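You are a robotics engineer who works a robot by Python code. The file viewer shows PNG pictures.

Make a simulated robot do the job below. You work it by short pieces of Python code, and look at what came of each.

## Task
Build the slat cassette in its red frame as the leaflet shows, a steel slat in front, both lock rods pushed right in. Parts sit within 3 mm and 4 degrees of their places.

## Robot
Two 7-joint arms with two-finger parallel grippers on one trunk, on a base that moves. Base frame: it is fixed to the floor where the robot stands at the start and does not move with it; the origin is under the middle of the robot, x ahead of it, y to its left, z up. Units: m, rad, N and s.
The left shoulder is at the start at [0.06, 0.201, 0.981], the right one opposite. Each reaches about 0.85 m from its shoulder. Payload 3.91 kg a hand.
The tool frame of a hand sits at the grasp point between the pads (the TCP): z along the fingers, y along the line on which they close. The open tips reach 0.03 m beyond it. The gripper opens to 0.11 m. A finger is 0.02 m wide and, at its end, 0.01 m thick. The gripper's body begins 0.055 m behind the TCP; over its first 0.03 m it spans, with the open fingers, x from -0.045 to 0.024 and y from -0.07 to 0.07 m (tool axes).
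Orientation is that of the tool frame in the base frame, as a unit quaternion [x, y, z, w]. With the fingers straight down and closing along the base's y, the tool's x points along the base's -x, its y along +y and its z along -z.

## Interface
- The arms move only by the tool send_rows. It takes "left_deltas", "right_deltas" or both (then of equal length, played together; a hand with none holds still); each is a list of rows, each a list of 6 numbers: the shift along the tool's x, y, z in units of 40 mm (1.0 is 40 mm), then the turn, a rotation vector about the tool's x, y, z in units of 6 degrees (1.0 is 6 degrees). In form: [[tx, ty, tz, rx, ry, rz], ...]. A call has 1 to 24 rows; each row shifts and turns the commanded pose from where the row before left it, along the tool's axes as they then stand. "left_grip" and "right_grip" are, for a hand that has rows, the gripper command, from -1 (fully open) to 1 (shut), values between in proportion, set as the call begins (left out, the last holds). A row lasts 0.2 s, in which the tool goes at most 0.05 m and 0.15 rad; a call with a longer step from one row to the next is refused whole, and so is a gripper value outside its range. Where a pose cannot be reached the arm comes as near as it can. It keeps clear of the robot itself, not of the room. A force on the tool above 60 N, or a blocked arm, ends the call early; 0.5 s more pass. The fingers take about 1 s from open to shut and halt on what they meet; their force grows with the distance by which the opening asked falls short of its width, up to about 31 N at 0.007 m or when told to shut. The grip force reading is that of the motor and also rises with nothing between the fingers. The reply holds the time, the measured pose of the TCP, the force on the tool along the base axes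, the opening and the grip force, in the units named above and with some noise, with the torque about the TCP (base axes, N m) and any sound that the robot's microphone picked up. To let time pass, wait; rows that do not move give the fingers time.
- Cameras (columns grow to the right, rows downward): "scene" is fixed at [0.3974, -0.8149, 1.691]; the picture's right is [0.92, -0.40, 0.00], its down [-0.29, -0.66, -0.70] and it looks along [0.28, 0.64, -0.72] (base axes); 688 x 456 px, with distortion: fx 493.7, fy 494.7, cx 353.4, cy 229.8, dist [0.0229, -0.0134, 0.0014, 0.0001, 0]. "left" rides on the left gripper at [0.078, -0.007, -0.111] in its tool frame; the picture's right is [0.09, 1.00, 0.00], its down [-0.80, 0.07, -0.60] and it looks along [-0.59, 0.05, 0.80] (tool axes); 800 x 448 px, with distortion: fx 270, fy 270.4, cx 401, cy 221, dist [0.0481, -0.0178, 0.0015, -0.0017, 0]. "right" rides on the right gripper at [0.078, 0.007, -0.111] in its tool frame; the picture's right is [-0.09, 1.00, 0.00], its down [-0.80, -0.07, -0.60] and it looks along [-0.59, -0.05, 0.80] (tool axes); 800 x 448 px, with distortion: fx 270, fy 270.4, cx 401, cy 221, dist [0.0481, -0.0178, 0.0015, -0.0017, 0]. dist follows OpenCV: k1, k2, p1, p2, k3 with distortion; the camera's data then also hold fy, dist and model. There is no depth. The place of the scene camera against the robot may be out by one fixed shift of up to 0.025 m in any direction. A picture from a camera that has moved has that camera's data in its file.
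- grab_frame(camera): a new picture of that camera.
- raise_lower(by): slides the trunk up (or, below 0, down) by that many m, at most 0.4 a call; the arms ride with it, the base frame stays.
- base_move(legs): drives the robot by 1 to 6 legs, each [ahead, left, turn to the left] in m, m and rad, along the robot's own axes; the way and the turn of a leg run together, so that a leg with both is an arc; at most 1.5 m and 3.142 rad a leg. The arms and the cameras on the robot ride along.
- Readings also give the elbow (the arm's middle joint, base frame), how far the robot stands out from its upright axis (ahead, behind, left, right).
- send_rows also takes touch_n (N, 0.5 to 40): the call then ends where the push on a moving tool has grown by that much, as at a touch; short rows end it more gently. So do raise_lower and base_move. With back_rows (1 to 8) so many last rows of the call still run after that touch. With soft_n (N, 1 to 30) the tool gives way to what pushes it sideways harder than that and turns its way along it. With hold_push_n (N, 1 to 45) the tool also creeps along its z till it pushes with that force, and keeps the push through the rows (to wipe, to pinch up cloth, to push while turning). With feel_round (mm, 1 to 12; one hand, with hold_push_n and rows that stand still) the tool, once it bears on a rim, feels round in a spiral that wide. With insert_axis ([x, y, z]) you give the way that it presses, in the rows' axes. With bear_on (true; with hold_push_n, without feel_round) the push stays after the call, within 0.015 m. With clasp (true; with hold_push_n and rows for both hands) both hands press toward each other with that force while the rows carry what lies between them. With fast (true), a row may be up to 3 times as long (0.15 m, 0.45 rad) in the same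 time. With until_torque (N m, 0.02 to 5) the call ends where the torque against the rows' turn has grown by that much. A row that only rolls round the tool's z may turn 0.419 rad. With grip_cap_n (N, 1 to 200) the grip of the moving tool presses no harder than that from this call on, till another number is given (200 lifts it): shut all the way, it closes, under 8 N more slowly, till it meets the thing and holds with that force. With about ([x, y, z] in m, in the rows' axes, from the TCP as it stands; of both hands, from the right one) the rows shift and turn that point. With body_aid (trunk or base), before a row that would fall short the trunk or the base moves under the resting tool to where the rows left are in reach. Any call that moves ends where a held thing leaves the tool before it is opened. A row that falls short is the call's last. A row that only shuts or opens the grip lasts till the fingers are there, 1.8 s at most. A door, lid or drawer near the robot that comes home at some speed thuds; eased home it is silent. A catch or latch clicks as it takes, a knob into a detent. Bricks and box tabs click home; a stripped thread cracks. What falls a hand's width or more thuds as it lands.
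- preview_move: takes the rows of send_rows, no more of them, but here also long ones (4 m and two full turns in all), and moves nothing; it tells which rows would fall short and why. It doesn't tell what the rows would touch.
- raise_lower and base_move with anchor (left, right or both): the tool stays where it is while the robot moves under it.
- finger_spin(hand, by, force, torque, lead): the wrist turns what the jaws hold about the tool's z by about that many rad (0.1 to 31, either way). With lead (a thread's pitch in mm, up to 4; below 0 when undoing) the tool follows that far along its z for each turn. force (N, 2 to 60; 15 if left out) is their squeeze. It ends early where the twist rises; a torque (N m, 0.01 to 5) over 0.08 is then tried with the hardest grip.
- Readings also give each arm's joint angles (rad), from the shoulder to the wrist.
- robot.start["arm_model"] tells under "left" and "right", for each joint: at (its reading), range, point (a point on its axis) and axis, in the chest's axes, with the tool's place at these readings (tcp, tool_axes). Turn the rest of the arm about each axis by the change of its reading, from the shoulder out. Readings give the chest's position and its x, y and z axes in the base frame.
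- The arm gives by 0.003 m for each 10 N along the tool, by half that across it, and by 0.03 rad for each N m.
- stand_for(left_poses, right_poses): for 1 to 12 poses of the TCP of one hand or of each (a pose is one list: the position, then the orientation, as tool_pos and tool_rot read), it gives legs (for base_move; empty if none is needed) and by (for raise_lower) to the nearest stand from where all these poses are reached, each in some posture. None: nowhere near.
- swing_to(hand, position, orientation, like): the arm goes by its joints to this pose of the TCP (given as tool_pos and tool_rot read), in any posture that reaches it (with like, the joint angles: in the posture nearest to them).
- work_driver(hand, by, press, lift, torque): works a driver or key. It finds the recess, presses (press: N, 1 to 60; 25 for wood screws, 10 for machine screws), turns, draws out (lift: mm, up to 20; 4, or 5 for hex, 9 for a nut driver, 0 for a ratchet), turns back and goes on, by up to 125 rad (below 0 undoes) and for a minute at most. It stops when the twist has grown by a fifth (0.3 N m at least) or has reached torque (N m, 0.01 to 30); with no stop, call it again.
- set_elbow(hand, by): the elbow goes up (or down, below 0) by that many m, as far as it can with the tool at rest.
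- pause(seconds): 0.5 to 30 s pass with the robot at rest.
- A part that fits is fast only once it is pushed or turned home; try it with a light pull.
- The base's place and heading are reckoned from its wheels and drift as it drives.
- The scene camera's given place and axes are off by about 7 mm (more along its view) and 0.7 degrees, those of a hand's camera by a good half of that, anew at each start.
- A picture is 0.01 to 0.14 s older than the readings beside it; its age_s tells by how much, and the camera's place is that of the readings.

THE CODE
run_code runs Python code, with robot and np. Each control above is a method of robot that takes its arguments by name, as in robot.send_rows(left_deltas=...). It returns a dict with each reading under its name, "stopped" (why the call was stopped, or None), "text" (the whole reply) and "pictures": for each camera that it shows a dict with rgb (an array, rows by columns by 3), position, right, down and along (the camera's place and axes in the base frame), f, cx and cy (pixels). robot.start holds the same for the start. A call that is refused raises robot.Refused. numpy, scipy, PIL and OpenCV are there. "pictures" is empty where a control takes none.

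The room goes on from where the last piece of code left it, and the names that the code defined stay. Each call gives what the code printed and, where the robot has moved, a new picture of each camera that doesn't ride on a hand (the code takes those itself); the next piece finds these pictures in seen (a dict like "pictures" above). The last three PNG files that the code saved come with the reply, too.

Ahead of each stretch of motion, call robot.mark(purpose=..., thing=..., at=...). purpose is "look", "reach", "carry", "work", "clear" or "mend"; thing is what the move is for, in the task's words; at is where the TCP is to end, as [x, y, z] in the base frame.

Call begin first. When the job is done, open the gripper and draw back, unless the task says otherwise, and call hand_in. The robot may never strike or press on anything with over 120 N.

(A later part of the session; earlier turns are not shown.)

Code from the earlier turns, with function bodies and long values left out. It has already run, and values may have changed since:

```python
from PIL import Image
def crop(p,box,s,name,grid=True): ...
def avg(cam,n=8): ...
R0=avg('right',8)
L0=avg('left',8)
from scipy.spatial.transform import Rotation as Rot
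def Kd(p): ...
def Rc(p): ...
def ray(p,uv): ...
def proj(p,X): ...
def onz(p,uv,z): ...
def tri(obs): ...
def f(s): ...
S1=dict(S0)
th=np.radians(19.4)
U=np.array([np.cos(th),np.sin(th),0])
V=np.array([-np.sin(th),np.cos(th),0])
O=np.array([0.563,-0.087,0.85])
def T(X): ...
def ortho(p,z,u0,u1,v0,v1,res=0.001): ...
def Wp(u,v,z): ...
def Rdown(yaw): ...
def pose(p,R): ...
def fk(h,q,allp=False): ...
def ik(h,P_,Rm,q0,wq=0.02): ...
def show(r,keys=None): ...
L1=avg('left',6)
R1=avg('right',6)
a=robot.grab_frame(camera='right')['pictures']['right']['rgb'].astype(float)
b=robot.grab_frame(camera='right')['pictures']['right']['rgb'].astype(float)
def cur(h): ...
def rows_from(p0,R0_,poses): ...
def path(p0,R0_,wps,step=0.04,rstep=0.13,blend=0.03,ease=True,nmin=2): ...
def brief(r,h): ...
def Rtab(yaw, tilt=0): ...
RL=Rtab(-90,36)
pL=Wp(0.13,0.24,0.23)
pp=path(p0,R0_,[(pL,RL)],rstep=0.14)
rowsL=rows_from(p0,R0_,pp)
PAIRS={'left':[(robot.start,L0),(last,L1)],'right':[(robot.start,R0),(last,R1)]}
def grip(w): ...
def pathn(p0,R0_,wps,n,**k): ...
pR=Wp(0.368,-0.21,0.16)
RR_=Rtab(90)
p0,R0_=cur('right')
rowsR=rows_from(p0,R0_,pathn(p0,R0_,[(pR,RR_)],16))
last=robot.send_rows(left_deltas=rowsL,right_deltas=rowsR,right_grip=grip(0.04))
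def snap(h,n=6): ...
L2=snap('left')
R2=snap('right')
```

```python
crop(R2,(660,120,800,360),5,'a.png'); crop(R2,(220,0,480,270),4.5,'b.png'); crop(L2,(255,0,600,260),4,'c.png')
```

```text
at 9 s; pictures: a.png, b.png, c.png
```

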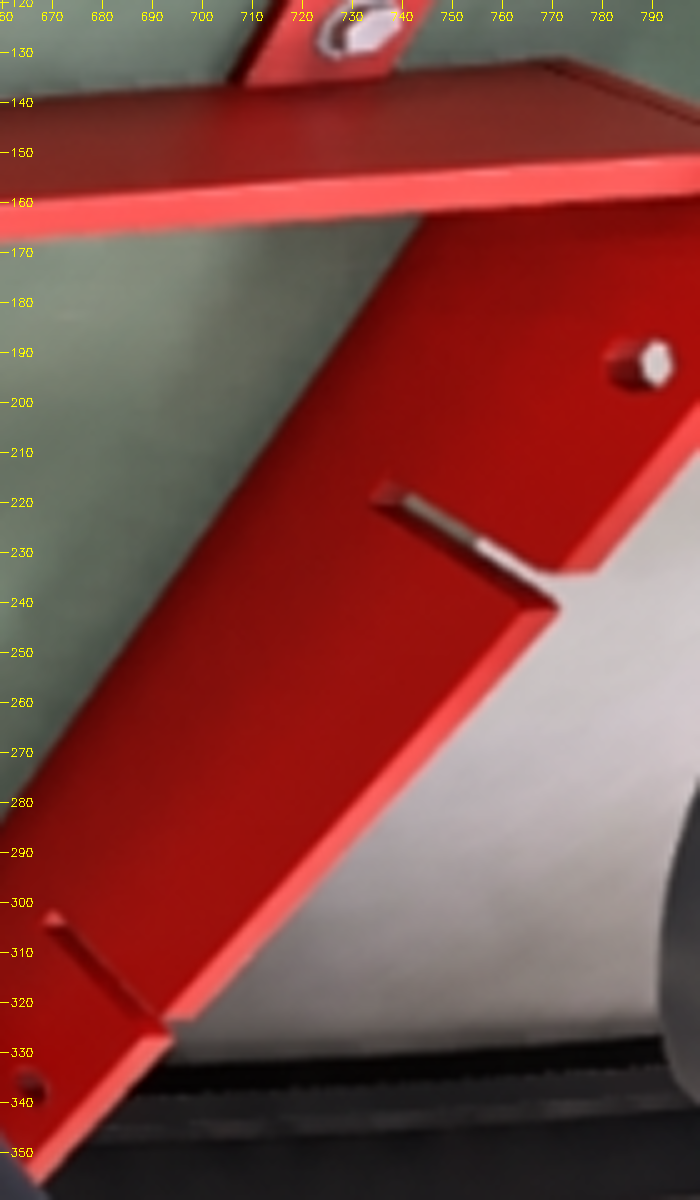

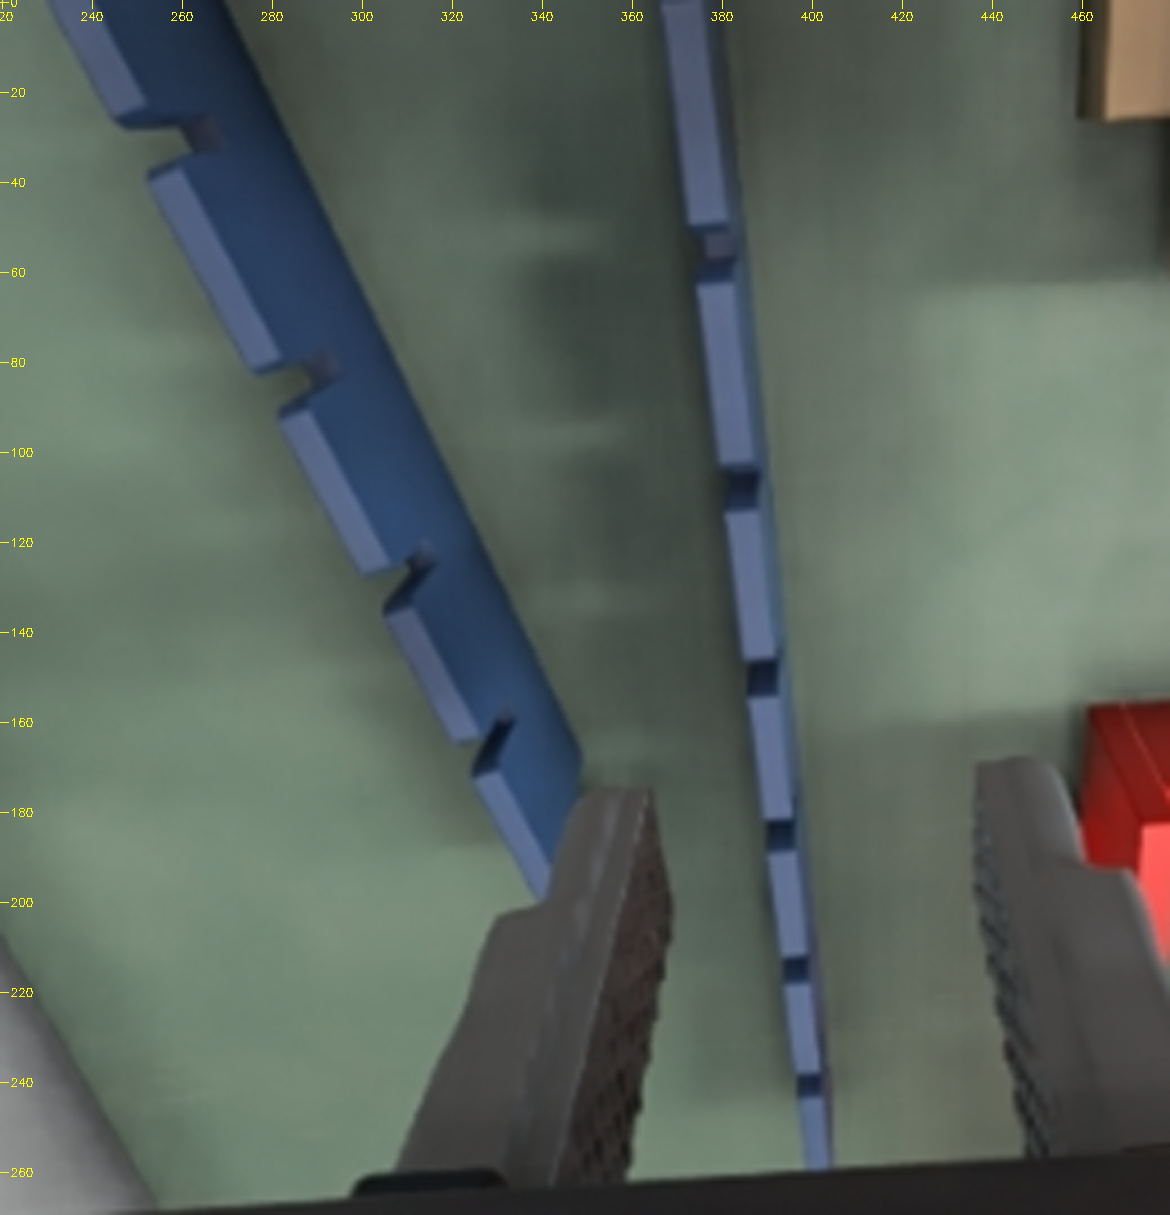

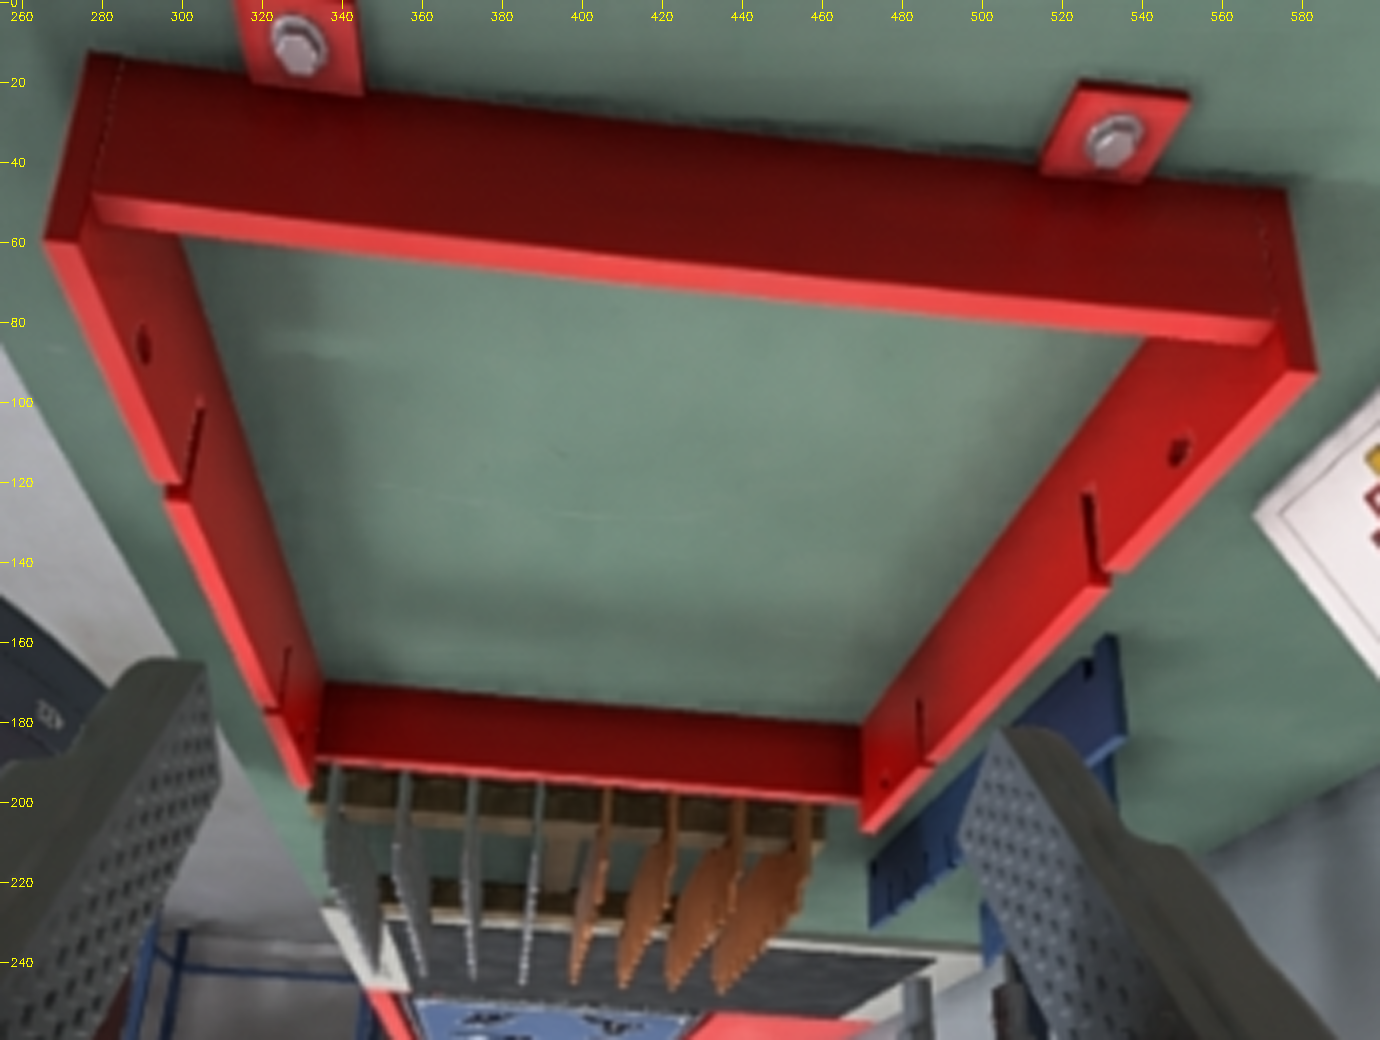

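```python
src=r'''
import numpy as np, cv2
from scipy.spatial.transform import Rotation as Rot
from scipy.optimize import least_squares
from scipy.ndimage import map_coordinates
class Plate:
    # loops in local (s,z); local axes: s, n (thickness), z ; M 3x3 columns, p origin
    def __init__(s,name,loops,t,M,p,use=True):
        s.name=name; s.loops=[np.array(l,float) for l in loops]; s.t=t; s.M=M; s.p=p; s.use=use
    def edges(s):
        E=[]
        for li,l in enumerate(s.loops):
            n=len(l); a=np.c_[l[:,0],np.full(n,s.t/2),l[:,1]]; b=a*[1,-1,1]
            E+= [np.stack([a,np.roll(a,-1,0)],1),np.stack([b,np.roll(b,-1,0)],1)]
            if li==0: E.append(np.stack([a,b],1))
        return np.concatenate(E)@s.M.T+s.p
    def raster(s):
        res=0.0001; lo=s.loops[0].min(0)-0.001; hi=s.loops[0].max(0)+0.001
        sz=np.ceil((hi-lo)/res).astype(int); m=np.zeros((sz[1],sz[0]),np.uint8)
        cv2.fillPoly(m,[np.round((s.loops[0]-lo)/res).astype(np.int32)],1)
        for l in s.loops[1:]: cv2.fillPoly(m,[np.round((l-lo)/res).astype(np.int32)],0)
        return cv2.erode(m,np.ones((5,5),np.uint8)),lo,res
    def hides(s,C,X):
        if not hasattr(s,'ras'): s.ras=s.raster()
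        m,lo,res=s.ras
        c=(C-s.p)@s.M; x=(X-s.p)@s.M; d=x-c
        l0=s.loops[0].min(0); l1=s.loops[0].max(0); h=s.t/2-0.0001
        bl=np.array([l0[0],-h,l0[1]]); bh=np.array([l1[0],h,l1[1]])
        with np.errstate(all='ignore'):
            ta=(bl-c)/d; tb=(bh-c)/d
        t0=np.maximum(np.minimum(ta,tb).max(1),0); t1=np.minimum(np.maximum(ta,tb).min(1),1)
        ok=t1>t0; out=np.zeros(len(X),bool)
        if ok.any():
            tt=t0[ok,None]+(t1-t0)[ok,None]*np.linspace(0,1,30)[None]
            q=c+d[ok,None,:]*tt[...,None]
            i=np.clip(((q[...,0]-lo[0])/res+.5).astype(int),0,m.shape[1]-1); j=np.clip(((q[...,2]-lo[1])/res+.5).astype(int),0,m.shape[0]-1)
            out[ok]=m[j,i].any(1)
        return out
def circ(x,z,r,n=12): a=np.arange(n)*2*np.pi/n; return np.c_[x+r*np.cos(a),z+r*np.sin(a)]
def rect(a,b,c,d): return [(a,c),(b,c),(b,d),(a,d)]
def notch(x,w,zo,zi,c,cz,dirn):
    # notch opening at zo, root at zi, walked in direction dirn
    g=np.sign(zi-zo)
    return [(x-dirn*(w/2+c),zo),(x-dirn*w/2,zo+g*cz),(x-dirn*w/2,zi),(x+dirn*w/2,zi),(x+dirn*w/2,zo+g*cz),(x+dirn*(w/2+c),zo)]
def Rz(a): return np.array([[np.cos(a),-np.sin(a),0],[np.sin(a),np.cos(a),0],[0,0,1.]])
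def camproj(cam,X):
    C,R,f,fy,cx,cy,d=cam; Xc=(X-C)@R; z=np.maximum(Xc[:,2],1e-3)
    x=Xc[:,0]/z; y=Xc[:,1]/z; r2=np.minimum(x*x+y*y,4.); k=1+d[0]*r2+d[1]*r2*r2
    return np.c_[f*(x*k+2*d[2]*x*y+d[3]*(r2+2*x*x))+cx,fy*(y*k+d[2]*(r2+2*y*y)+2*d[3]*x*y)+cy]
def samples(plates,cam,shape,mask,occl=(),spacing=2.5,endgap=1.5):
    C=cam[0]; Es=[p.edges() for p in plates]; own=np.concatenate([np.full(len(e),i) for i,e in enumerate(Es)]); E=np.concatenate(Es)
    a=camproj(cam,E[:,0]); b=camproj(cam,E[:,1]); L=np.minimum(np.linalg.norm(a-b,axis=1),1200)
    front=(((E[:,0]-C)@cam[1][:,2])>0.02)|(((E[:,1]-C)@cam[1][:,2])>0.02)
    ei=[];tt=[];good=[]
    for i in np.where(front)[0]:
        n=max(1,int(L[i]/1.0)); t=(np.arange(n)+.5)/n
        ei.append(np.full(n,i)); tt.append(t); g=(np.minimum(t,1-t)*L[i]>=endgap)&((np.arange(n)-n//2)%int(spacing)==0); good.append(g)
    ei=np.concatenate(ei);tt=np.concatenate(tt);good=np.concatenate(good)
    X=E[ei,0]+(E[ei,1]-E[ei,0])*tt[:,None]; uv=camproj(cam,X)
    k=((X-C)@cam[1][:,2]>0.02)&(uv[:,0]>3)&(uv[:,0]<shape[1]-4)&(uv[:,1]>3)&(uv[:,1]<shape[0]-4)
    ei,tt,X,uv,good=ei[k],tt[k],X[k],uv[k],good[k]
    if mask is not None:
        k=mask[np.round(uv[:,1]).astype(int),np.round(uv[:,0]).astype(int)]==0; ei,tt,X,uv,good=ei[k],tt[k],X[k],uv[k],good[k]
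    hid=np.zeros(len(X),bool)
    for p in list(plates)+list(occl):
        if (~hid).any(): hid[~hid]=p.hides(C,X[~hid])
    k=~hid; ei,tt,X,uv,good=ei[k],tt[k],X[k],uv[k],good[k]
    d=E[ei,1]-E[ei,0]; d/=np.linalg.norm(d,axis=1)[:,None]+1e-12
    tg=camproj(cam,X+d*1e-4)-uv; tg/=np.linalg.norm(tg,axis=1)[:,None]+1e-12
    good&=np.array([p.use for p in plates])[own[ei]]
    return dict(ei=ei,t=tt,uv=uv,n=np.c_[-tg[:,1],tg[:,0]],good=good,own=own[ei])
def match(S,img,rng=3.,thr=5.,sep=2.2):
    from scipy.spatial import cKDTree
    g=np.where(S['good'])[0]
    if len(g)==0: return dict(ei=g,t=np.zeros(0),uv=np.zeros((0,2)),n=np.zeros((0,2)),w=np.zeros(0),own=g)
    tr=cKDTree(S['uv']); keep=[]
    for i,nb in zip(g,tr.query_ball_point(S['uv'][g],sep)):
        nb=np.array(nb); o=nb[S['ei'][nb]!=S['ei'][i]]
        if len(o)==0 or np.abs((S['uv'][o]-S['uv'][i])@S['n'][i]).max()<0.45: keep.append(i)
    g=np.array(keep,int); uv=S['uv'][g]; n=S['n'][g]; tg=np.c_[n[:,1],-n[:,0]]
    st=0.125; o=np.arange(-rng-1,rng+1+1e-6,st); prof=0
    for s in (-0.7,0,0.7):
        q=(uv[:,None]+n[:,None]*o[None,:,None]+tg[:,None]*s).astype(np.float32)
        prof=prof+np.stack([map_coordinates(img[c],[q[...,1],q[...,0]],order=3,prefilter=False,mode='nearest') for c in range(3)],-1)/3
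    k=5; G=(prof[:,2*k:]-prof[:,:-2*k])/(2*k*st); oo=o[k:-k]
    Y=G@np.array([.299,.587,.114]); mag=np.sqrt(Y**2+0.25*((G-Y[...,None])**2).sum(-1))
    pk=(mag[:,1:-1]>mag[:,:-2])&(mag[:,1:-1]>=mag[:,2:])&(mag[:,1:-1]>thr)
    sc=np.where(pk,np.minimum(mag[:,1:-1],25)*np.exp(-0.5*(oo[1:-1]/(0.6*rng))**2),0); j=sc.argmax(1)+1; ok=sc.max(1)>0
    r=np.arange(len(j)); a,b,c=mag[r,j-1],mag[r,j],mag[r,j+1]; off=oo[j]+st*0.5*(a-c)/(a-2*b+c-1e-9)
    w=np.clip(b/15,0.3,1)
    return dict(ei=S['ei'][g][ok],t=S['t'][g][ok],uv=(uv+n*off[:,None])[ok],n=n[ok],w=w[ok],own=S['own'][g][ok])
'''
open('mf.py','w').write(src); exec(src)
from scipy.ndimage import spline_filter
B_=np.array([U,V,[0,0,1.]]).T
PR=dict(fu=0.,fv=0.,fz=0.,fyaw=0.,W=0.324,D=0.304,t=0.008,ts=0.008,H=0.056,Hs=0.046,a=0.075,sw=0.007,sd=0.03,sc=0.001,scz=0.002,b=0.12,hz=0.044,hr=0.0045,
  Lr=0.324,Hr=0.05,tr=0.006,pr=0.033,nw=0.005,nd=0.018,nc=0.001,ncz=0.002,bw=0.009,bd=0.012,bc=0.001,bcz=0.002,
  r1u=0.372,r1v=-0.21,r1y=0.,r2u=0.455,r2v=-0.297,r2y=0.24,bx=0.,by=0.,byaw=0.)
for c in 'LRS':
    for k in range(6): PR[c+str(k)]=0.
def FP(p): return B_@Rz(p['fyaw']),O+B_@np.array([p['fu'],p['fv'],p['fz']])
def frame_pl(p,use=True):
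    M,o=FP(p); W,H=p['W'],p['H']
    ol=[(-W/2,0),(W/2,0),(W/2,H)]+notch(p['a'],p['sw'],H,H-p['sd'],p['sc'],p['scz'],-1)+notch(-p['a'],p['sw'],H,H-p['sd'],p['sc'],p['scz'],-1)+[(-W/2,H)]
    lo=[ol,circ(p['b'],p['hz'],p['hr']),circ(-p['b'],p['hz'],p['hr'])]
    Mv=M@Rz(np.pi/2); sd=[rect(p['t'],p['D']-p['t'],0,p['Hs'])]; y=W/2-p['ts']/2
    return [Plate('front',lo,p['t'],Mv,o+M[:,0]*p['t']/2,use),Plate('back',lo,p['t'],Mv,o+M[:,0]*(p['D']-p['t']/2),use),Plate('sl',sd,p['ts'],M,o+M[:,1]*y,use),Plate('sr',sd,p['ts'],M,o-M[:,1]*y,use)]
def rib_loops(p):
    L,H=p['Lr'],p['Hr']; e=(p['D']-p['t'])/2
    ol=[(-L/2,0)]+notch(-e,p['bw'],0,p['bd'],p['bc'],p['bcz'],1)+notch(e,p['bw'],0,p['bd'],p['bc'],p['bcz'],1)+[(L/2,0),(L/2,H)]
    for i in range(8): ol+=notch((3.5-i)*p['pr'],p['nw'],H,H-p['nd'],p['nc'],p['ncz'],-1)
    return [ol+[(-L/2,H)]]
def rib_table(p,k): return Plate(k,rib_loops(p),p['tr'],B_@Rz(np.pi/2+p[k+'y']),O+B_@np.array([p[k+'u'],p[k+'v'],p['fz']]))
BODY={'right':[(172,330),(214,271),(588,249),(634,305),(655,345),(730,448),(90,448),(160,345)],'left':[(146,308),(170,275),(190,250),(230,250),(232,259),(612,279),(660,345),(725,448),(80,448),(158,345)]}
MOUNT={}
def upd_mount():
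    for h in PAIRS:
        o=[Rot.from_quat(r[h+'_tool_rot']).inv().apply(p['position']-np.array(r[h+'_tool_pos'])) for r,p in PAIRS[h]]
        Rm=Rot.from_matrix([(Rot.from_quat(r[h+'_tool_rot']).inv()*Rot.from_matrix(Rc(p))).as_matrix() for r,p in PAIRS[h]]).mean()
        MOUNT[h]=(np.array([0.078,0.007 if h=='right' else -0.007,-0.111]),Rm,np.mean(o,0),np.std(o,0))
upd_mount(); print(MOUNT['right'][2:],MOUNT['left'][2:])
def toolpose(pic,h):
    Rt=Rot.from_matrix(Rc(pic))*MOUNT[h][1].inv(); return pic['position']-Rt.apply(MOUNT[h][0]),Rt
def getcam(v,p):
    pic=v['pic']; C=pic['position'].copy(); R=v['R']; c=v['c']
    C=C+R@np.array([p[c+'0'],p[c+'1'],p[c+'2']]); R=R@Rot.from_rotvec([p[c+'3'],p[c+'4'],p[c+'5']]).as_matrix()
    if v.get('drift'):
        k=v['drift']; Z=Rz(p[k+'yaw']); C=Z@(C-O)+O+np.array([p[k+'x'],p[k+'y'],0]); R=Z@R
    n=v['name']
    if n+'_0' in p:
        C=C+np.array([p[n+'_0'],p[n+'_1'],p[n+'_2']]); R=Rot.from_rotvec([p[n+'_3'],p[n+'_4'],p[n+'_5']]).as_matrix()@R
    return (C,R,pic['f'],pic['fy'],pic['cx'],pic['cy'],np.array(pic['dist']))
def mkview(name,pic,c,build,w=0.11,drift=None,polys=(),wt=1.):
    v=dict(name=name,pic=pic,c=c,build=build,R=Rc(pic),drift=drift,wt=wt)
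    v['img']=[spline_filter(pic['rgb'][...,i].astype(float),3) for i in range(3)]
    m=np.zeros(pic['rgb'].shape[:2],np.uint8)
    if c!='S':
        h='left' if c=='L' else 'right'; cv2.fillPoly(m,[np.int32(BODY[h])],1)
        pt,Rt=toolpose(pic,h); w=pic.get('w',w); v['tp']=pt; v['tR']=Rt.as_matrix()
        for sg in (1,-1):
            for (z0,z1,tk) in ((0.0,0.031,0.012),(-0.06,0.003,0.02)):
                Xb=np.array([[x,sg*(w/2+y),z] for x in(-.011,.011) for y in (0,tk) for z in (z0,z1)])
                cv2.fillConvexPoly(m,cv2.convexHull(np.int32(proj(pic,Rt.apply(Xb)+pt))),1)
        m=cv2.dilate(m,np.ones((9,9),np.uint8))
    for q in polys: cv2.fillPoly(m,[np.int32(q)],1)
    v['mask']=m; return v
def fit(views,p,free,rngs=(6,3,2,1.5),prior=None,verbose=True,thr=5.):
    p=dict(p); keys=list(free); pc=dict(p) if prior is None else {**p,**prior}; sig=np.array([free[k] for k in keys]); x0=np.array([pc[k] for k in keys])
    for rng in rngs:
        for v in views:
            S=samples(v['build'](p,v),getcam(v,p),v['mask'].shape,v['mask']); v['m']=match(S,v['img'],rng,thr=thr)
        def res(x,only=None):
            q=dict(p); q.update(zip(keys,x0+x*sig)); out=[]
            for v in views:
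                m=v['m']
                if only is not None and '_' in only and only.split('_')[0]!=v['name']: out.append(v['r']); continue
                E=np.concatenate([pl.edges() for pl in v['build'](q,v)]); X=E[m['ei'],0]+(E[m['ei'],1]-E[m['ei'],0])*m['t'][:,None]
                out.append(((camproj(getcam(v,q),X)-m['uv'])*m['n']).sum(1))
            return out
        x=(np.array([p[k] for k in keys])-x0)/sig
        for it in range(2):
            rs=res(x)
            for v,r in zip(views,rs): v['r']=r
            r=np.concatenate(rs); J=np.array([(np.concatenate(res(x+1e-3*np.eye(len(x))[i],keys[i]))-r)/1e-3 for i in range(len(x))]).T
            w0=np.concatenate([v['m']['w']*v['wt'] for v in views])/1.0; dx=np.zeros(len(x))
            for k in range(12):
                w=w0**2/(1+((r+J@dx)/(0.25*rng))**2)
                Hh=J.T@(J*w[:,None])+np.eye(len(x)); dx=np.linalg.solve(Hh,-(J.T@(w*r))-x)
            x=x+dx
        p.update(zip(keys,x0+x*sig))
    rs=res(x); sd=np.sqrt(np.diag(np.linalg.inv(Hh)))*sig
    if verbose:
        print(' '.join('%s:n%d,%.2f'%(v['name'],len(r),np.median(np.abs(r)) if len(r) else 0) for v,r in zip(views,rs)))
        print(' '.join('%s=%.2f(%.2f)'%(k,p[k]*1e3,s*1e3) for k,s in zip(keys,sd) if '_' not in k))
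    return p
def overlay(v,p,box,s,name):
    x0,y0,x1,y1=box; c=cv2.resize(np.ascontiguousarray(v['pic']['rgb'][y0:y1,x0:x1]),None,fx=s,fy=s,interpolation=cv2.INTER_CUBIC)
    S=samples(v['build'](p,v),getcam(v,p),v['mask'].shape,v['mask'])
    for u,w in S['uv']:
        X,Y=int(round((u-x0+.5)*s-.5)),int(round((w-y0+.5)*s-.5))
        if 0<=X<c.shape[1]-1 and 0<=Y<c.shape[0]-1: c[Y:Y+1+(s>3),X:X+1+(s>3)]=(255,255,0)
    if name: Image.fromarray(c).save(name)
    return c
b0=lambda p,v: frame_pl(p)+[rib_table(p,'r1'),rib_table(p,'r2')]
VW=[mkview('vL0',L0,'L',b0,drift='b'),mkview('vR0',R0,'R',b0,drift='b'),mkview('vL1',L1,'L',b0),mkview('vR1',R1,'R',b0),mkview('vL2',L2,'L',b0),mkview('vR2',R2,'R',b0),mkview('vS0',S1,'S',b0)]
overlay(VW[4],PR,(200,0,650,270),3,'a.png');overlay(VW[5],PR,(200,0,800,370),2.4,'b.png');overlay(VW[3],PR,(280,0,720,240),3,'c.png')
```

```text
(array([ 0.0776,  0.0069, -0.1113]), array([0.0006, 0.    , 0.0012])) (array([ 0.0781, -0.0073, -0.1103]), array([0.0003, 0.0009, 0.0003]))
at 9 s; pictures: a.png, b.png, c.png
```

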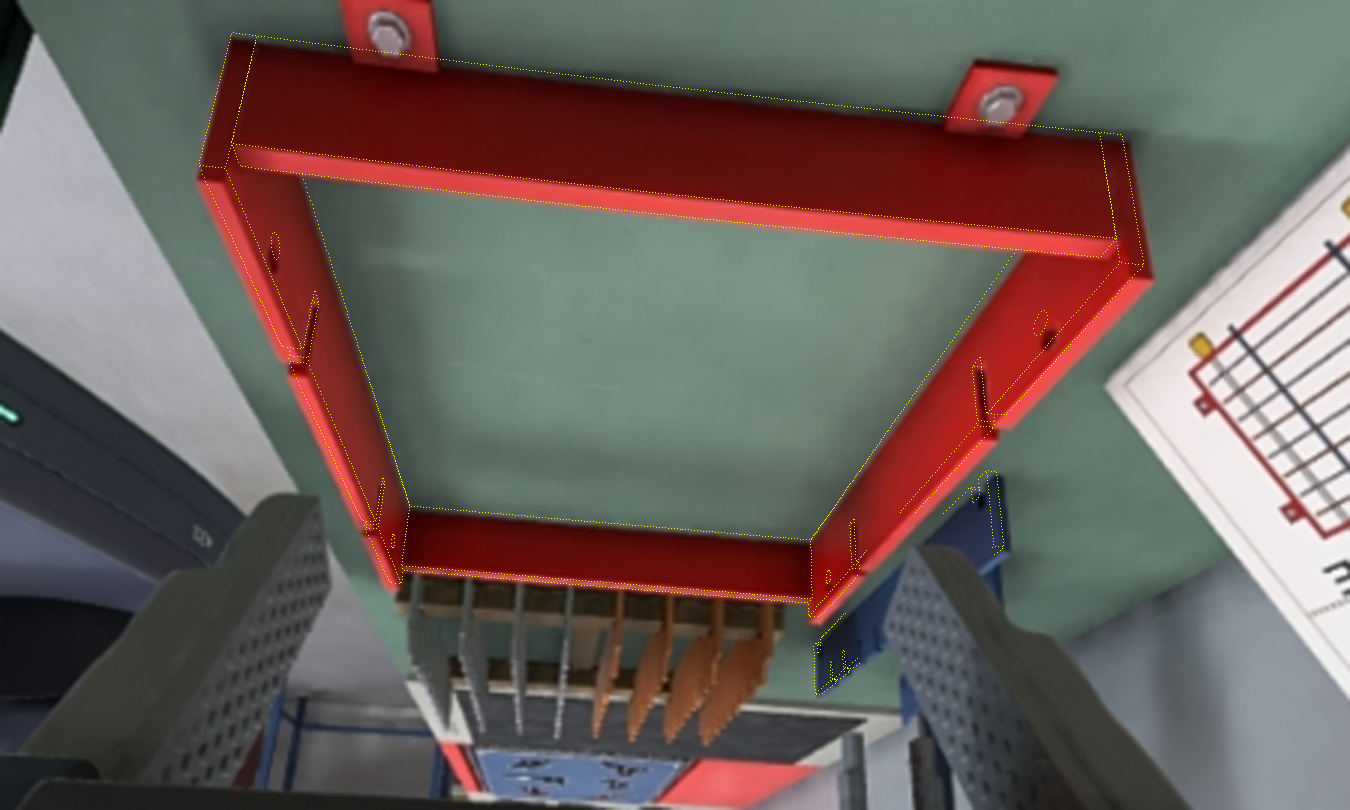

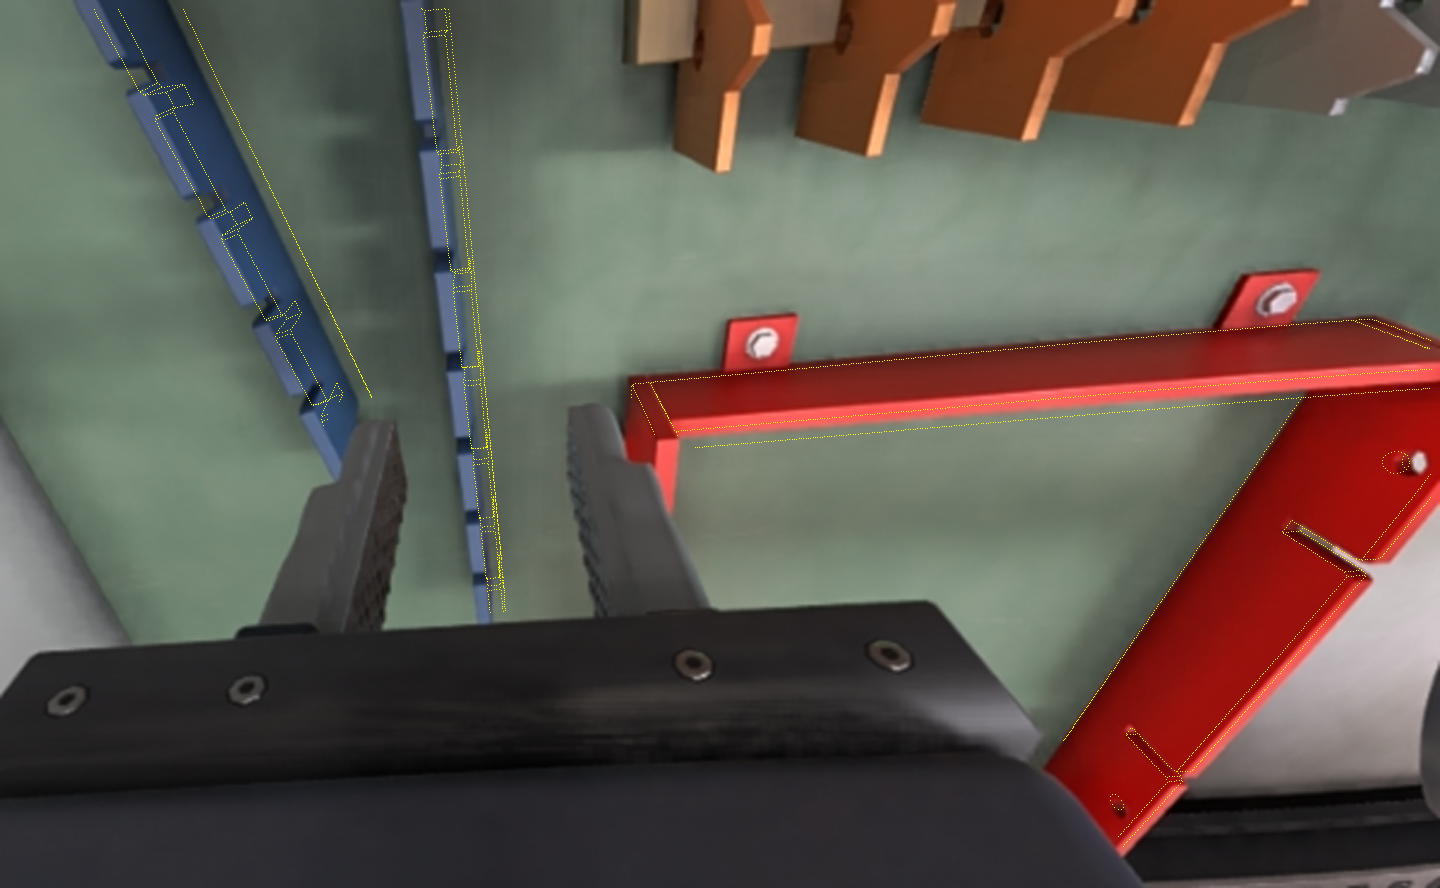

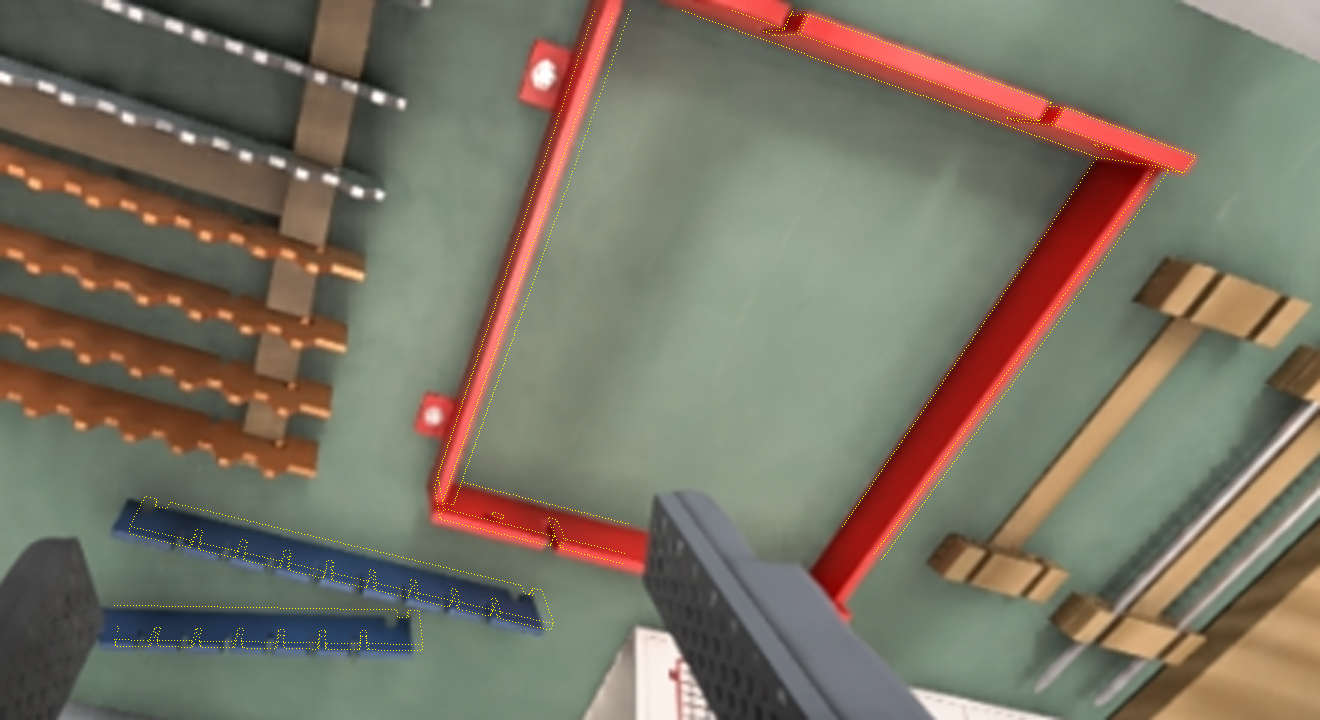

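```python
PR.update(r1u=0.3775,r1v=-0.218,r2u=0.461,r2v=-0.304,pr=0.034,fv=-0.003,H=0.059,hz=0.047,Lr=0.328,Hr=0.051,Hs=0.045)
camfree={c+str(k):(0.004 if k<3 else 0.007) for c in 'LR' for k in range(6)}
camfree.update({'S'+str(k):(0.015 if k<3 else 0.015) for k in range(6)})
F0=dict(fu=.01,fv=.01,fz=.01,fyaw=.02,W=.01,D=.01,H=.005,Hs=.005,t=.001,ts=.001,Lr=.01,Hr=.005,r1u=.01,r1v=.01,r1y=.02,r2u=.01,r2v=.01,r2y=.02,bx=.004,by=.004,byaw=.008,**camfree)
ZERO={k:0. for k in list(camfree)+['bx','by','byaw']}
import time; t0=time.time()
PR=fit(VW,PR,F0,rngs=(5,4,3,3),prior=ZERO); print(time.time()-t0)
F1=dict(F0,a=.003,sw=.001,sd=.005,sc=.001,b=.003,hz=.003,hr=.001,tr=.001,pr=.001,nw=.001,nd=.004,nc=.001,bw=.001,bd=.004)
PR=fit(VW,PR,F1,rngs=(3,3,2,2,1.5),prior=ZERO)
overlay(VW[4],PR,(200,0,650,270),3,'a.png');overlay(VW[5],PR,(200,0,800,370),2.4,'b.png');overlay(VW[6],PR,(240,130,620,300),3.6,'c.png')
```

```text
vL0:n210,0.13 vR0:n260,0.12 vL1:n1019,0.15 vR1:n944,0.24 vL2:n1015,0.11 vR2:n1407,0.17 vS0:n716,0.07
fu=-1.46(0.22) fv=-2.81(0.41) fz=3.73(1.12) fyaw=-3.37(1.72) W=326.44(0.21) D=306.86(0.27) H=58.91(0.13) Hs=43.36(0.12) t=8.14(0.09) ts=7.73(0.07) Lr=330.00(0.79) Hr=50.59(0.21) r1u=376.00(0.29) r1v=-217.62(0.63) r1y=-3.66(1.88) r2u=459.39(0.40) r2v=-305.28(0.73) r2y=223.85(1.98) bx=1.13(0.25) by=-2.82(0.52) byaw=-12.48(1.36) L0=-2.86(0.50) L1=-0.83(1.07) L2=0.77(0.54) L3=-6.24(0.72) L4=3.09(1.30) L5=3.22(1.09) R0=1.34(0.47) R1=0.30(0.78) R2=-3.72(0.99) R3=-2.19(0.66) R4=0.35(1.39) R5=-3.19(1.32) S0=-11.75(2.36) S1=-7.77(2.35) S2=-18.01(1.47) S3=-5.84(1.91) S4=12.22(2.04) S5=8.05(1.32)
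14.016268730163574
vL0:n210,0.13 vR0:n259,0.13 vL1:n947,0.15 vR1:n920,0.22 vL2:n1004,0.10 vR2:n1389,0.14 vS0:n720,0.08
fu=-1.43(0.25) fv=-2.91(0.44) fz=3.60(1.20) fyaw=-3.03(1.83) W=326.35(0.25) D=306.84(0.30) H=58.84(0.14) Hs=43.37(0.13) t=8.14(0.10) ts=7.74(0.08) Lr=329.67(0.87) Hr=50.84(0.25) r1u=375.90(0.32) r1v=-217.64(0.67) r1y=-3.08(2.03) r2u=459.04(0.44) r2v=-304.82(0.85) r2y=223.55(2.12) bx=1.19(0.27) by=-2.98(0.55) byaw=-12.21(1.46) L0=-2.76(0.54) L1=-0.88(1.15) L2=1.00(0.59) L3=-6.00(0.76) L4=3.03(1.39) L5=2.91(1.15) R0=1.40(0.51) R1=0.29(0.87) R2=-3.47(1.05) R3=-2.18(0.75) R4=0.44(1.50) R5=-3.49(1.42) S0=-11.37(2.48) S1=-6.74(2.44) S2=-17.05(1.60) S3=-5.03(2.00) S4=11.91(2.15) S5=7.67(1.39) a=74.78(0.25) sw=6.70(0.46) sd=32.05(1.50) sc=1.18(0.69) b=120.25(2.29) hz=46.75(2.30) hr=4.46(0.96) tr=5.72(0.10) pr=33.70(0.14) nw=4.67(0.51) nd=20.14(2.05) nc=1.29(0.34) bw=9.01(0.97) bd=12.00(4.00)
at 9 s; pictures: a.png, b.png, c.png
```

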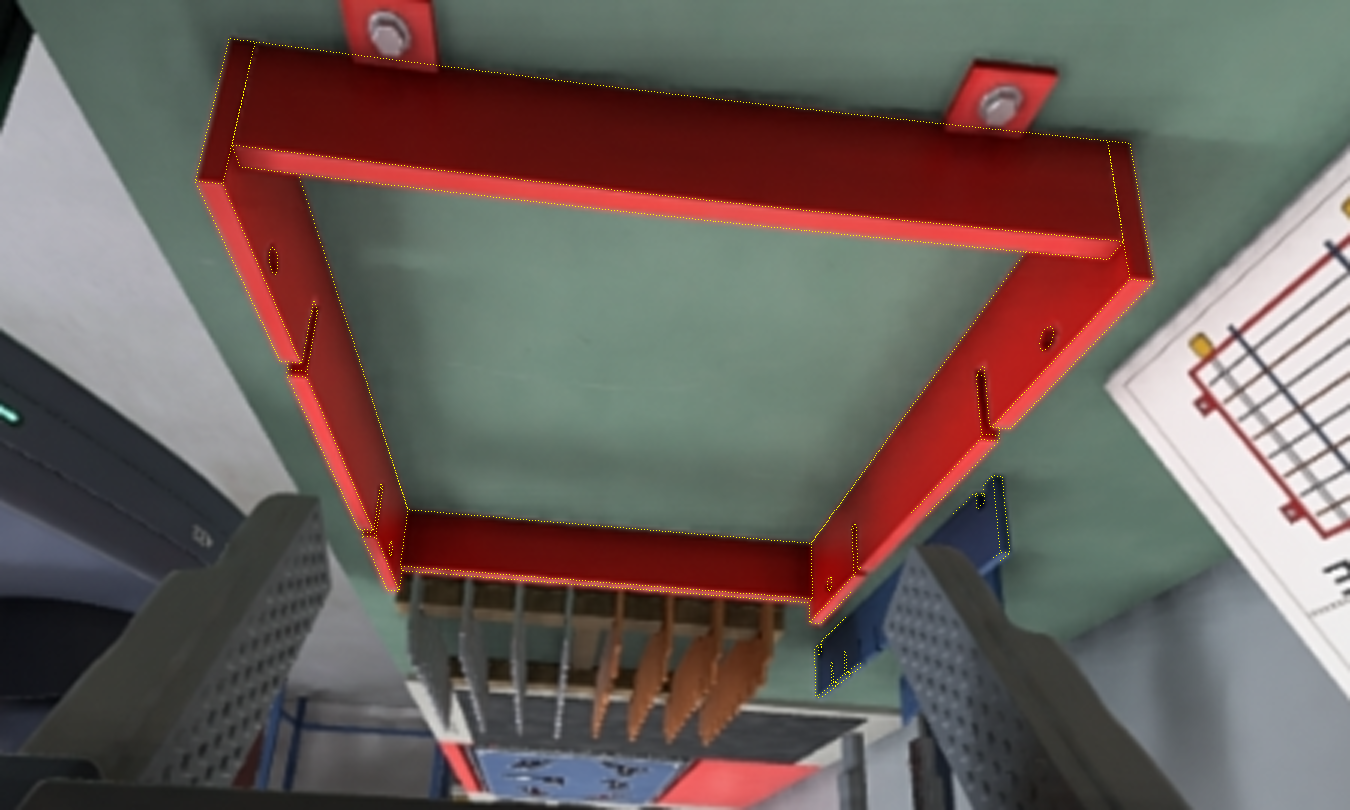

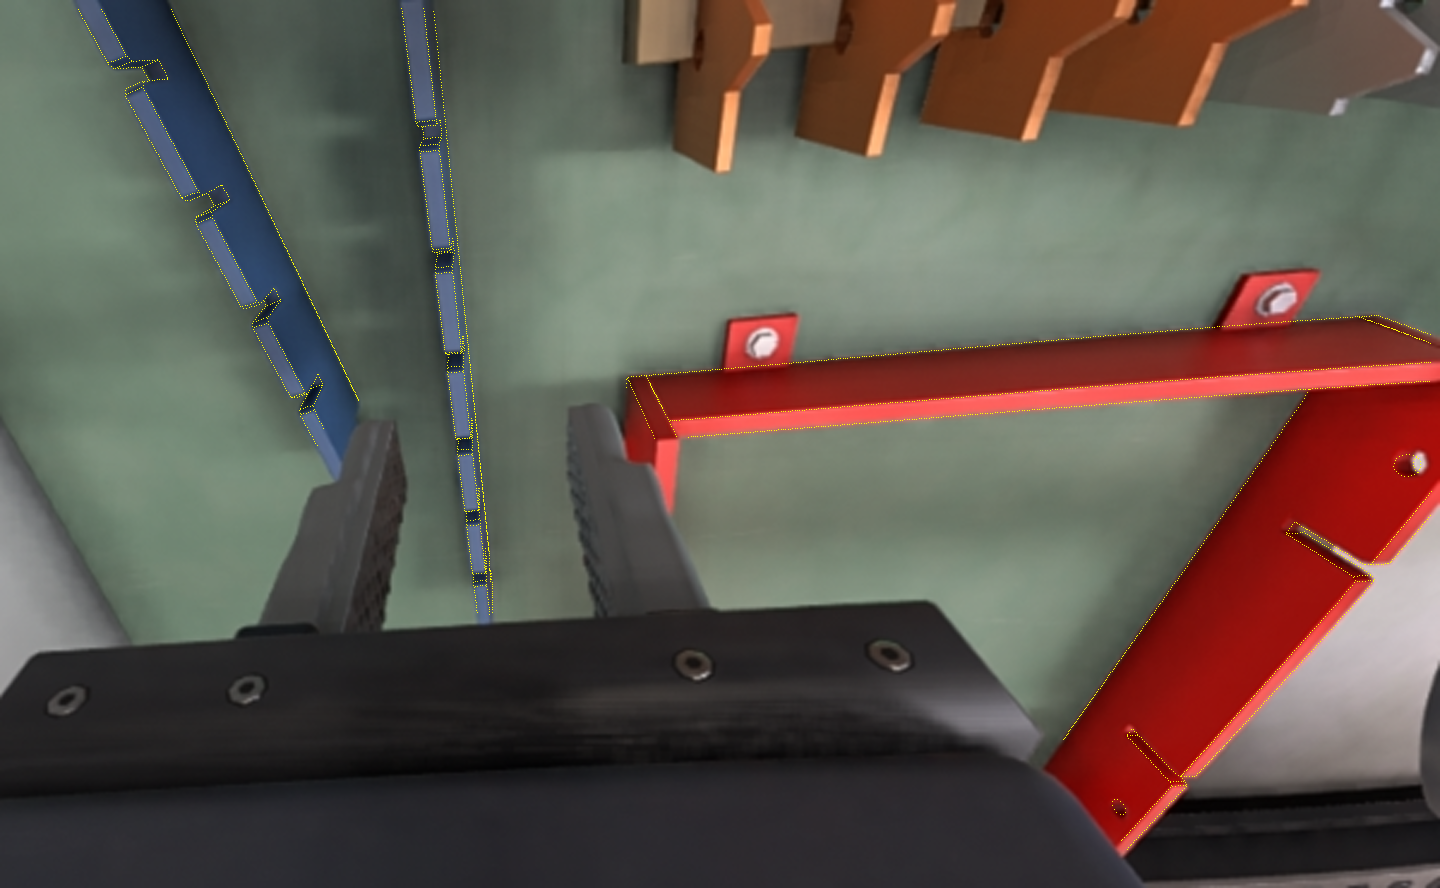

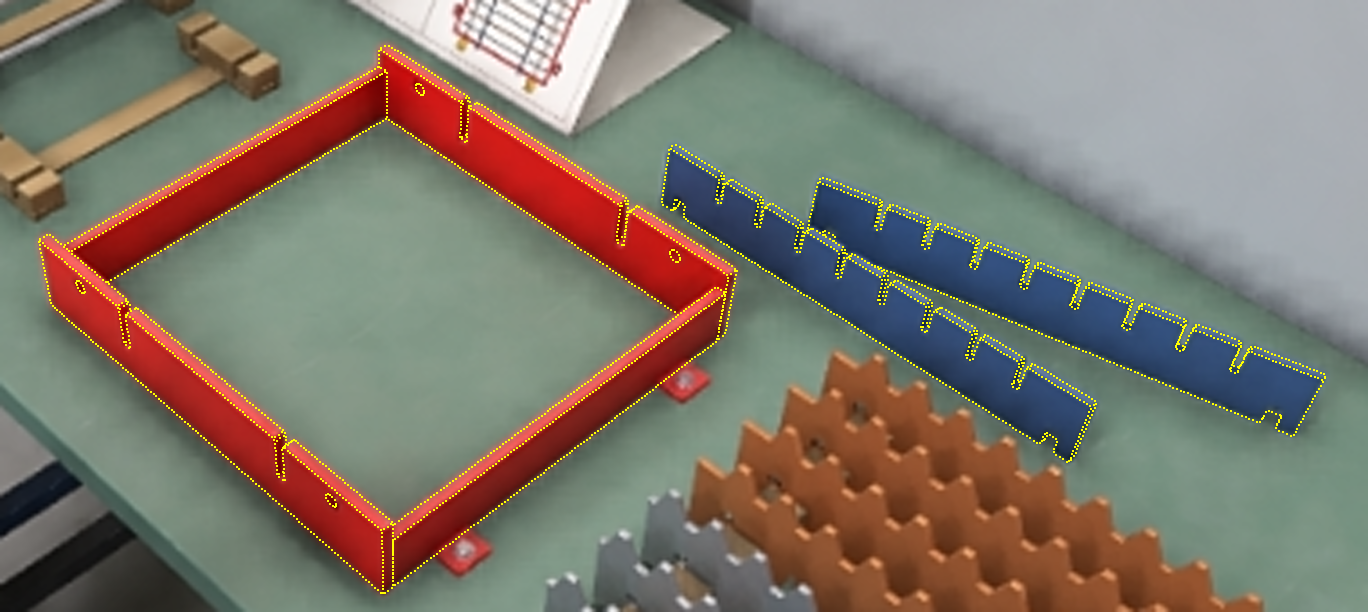

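```python
def viewfree(vs,sp=0.0004,sr=0.001):
    d={}
    for v in vs:
        if v['c']=='S': continue
        for k in range(6): d[v['name']+'_%d'%k]=sp if k<3 else sr
    return d
def addview(p,vs):
    for k in viewfree(vs): p.setdefault(k,0.); ZERO[k]=0.
addview(PR,VW)
PR2=fit(VW,PR,dict(F1,**viewfree(VW)),rngs=(2,1.5),prior=ZERO)
for v in VW[:-1]: print(v['name'],np.array([PR2[v['name']+'_%d'%k] for k in range(6)])*1e3)
def fing(p,v):
    w=v['pic'].get('w',0.1098); M=v['tR']
    return [Plate('f',[rect(-.01,.01,-.03,.03)],0.01,M,v['tp']+M[:,1]*sg*(w/2+0.005)) for sg in (1,-1)]
def ovf(v,p,box,s,name):
    v2=dict(v); v2['build']=fing; v2['mask']=np.zeros_like(v['mask']); v2['name']='none'; v2['drift']=None; return overlay(v2,p,box,s,name)
ovf(VW[5],PR2,(290,150,510,280),6,'a.png'); ovf(VW[3],PR2,(230,150,590,280),3.8,'b.png')
```

```text
vL0:n210,0.11 vR0:n260,0.12 vL1:n951,0.12 vR1:n934,0.11 vL2:n1006,0.10 vR2:n1388,0.09 vS0:n730,0.07
fu=-2.24(0.49) fv=-2.97(0.70) fz=1.55(1.94) fyaw=-5.78(2.41) W=326.68(0.64) D=307.16(0.64) H=59.16(0.18) Hs=43.55(0.15) t=8.14(0.09) ts=7.78(0.08) Lr=330.32(1.04) Hr=51.10(0.26) r1u=375.42(0.85) r1v=-219.13(0.94) r1y=-4.61(2.54) r2u=458.95(1.11) r2v=-306.50(1.19) r2y=222.33(2.64) bx=1.36(0.87) by=-2.84(0.91) byaw=-11.52(1.83) L0=-2.04(0.87) L1=-1.81(1.71) L2=1.48(1.30) L3=-5.04(1.07) L4=0.67(2.12) L5=3.90(1.58) R0=2.22(0.92) R1=-0.45(1.42) R2=-3.34(1.64) R3=1.12(1.10) R4=-2.33(1.84) R5=-1.48(1.97) S0=-14.23(2.86) S1=-6.09(2.73) S2=-18.20(2.61) S3=-6.13(1.97) S4=14.24(2.40) S5=8.98(1.79) a=74.93(0.28) sw=6.41(0.46) sd=33.58(1.18) sc=1.28(0.65) b=120.25(3.00) hz=46.75(3.00) hr=4.46(1.00) tr=5.75(0.11) pr=33.82(0.14) nw=4.75(0.38) nd=20.86(1.64) nc=1.49(0.25) bw=9.04(0.98) bd=12.00(4.00)
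vL0 [ 0.0134 -0.049   0.0192 -0.1438  0.0268 -0.0512]
vR0 [ 0.0002  0.0206  0.0717  0.1198  0.0812 -0.1606]
vL1 [-0.1503  0.2749  0.1308  0.8376  0.0264  0.4256]
vR1 [ 0.2589  0.2375 -0.4445 -0.0221 -0.431  -1.1759]
vL2 [-0.2511 -0.1319 -0.1829  0.3235  0.2375 -0.6166]
vR2 [ 0.1408 -0.3451  0.3967 -0.2794  0.0256  1.3342]
at 9 s; pictures: a.png, b.png
```

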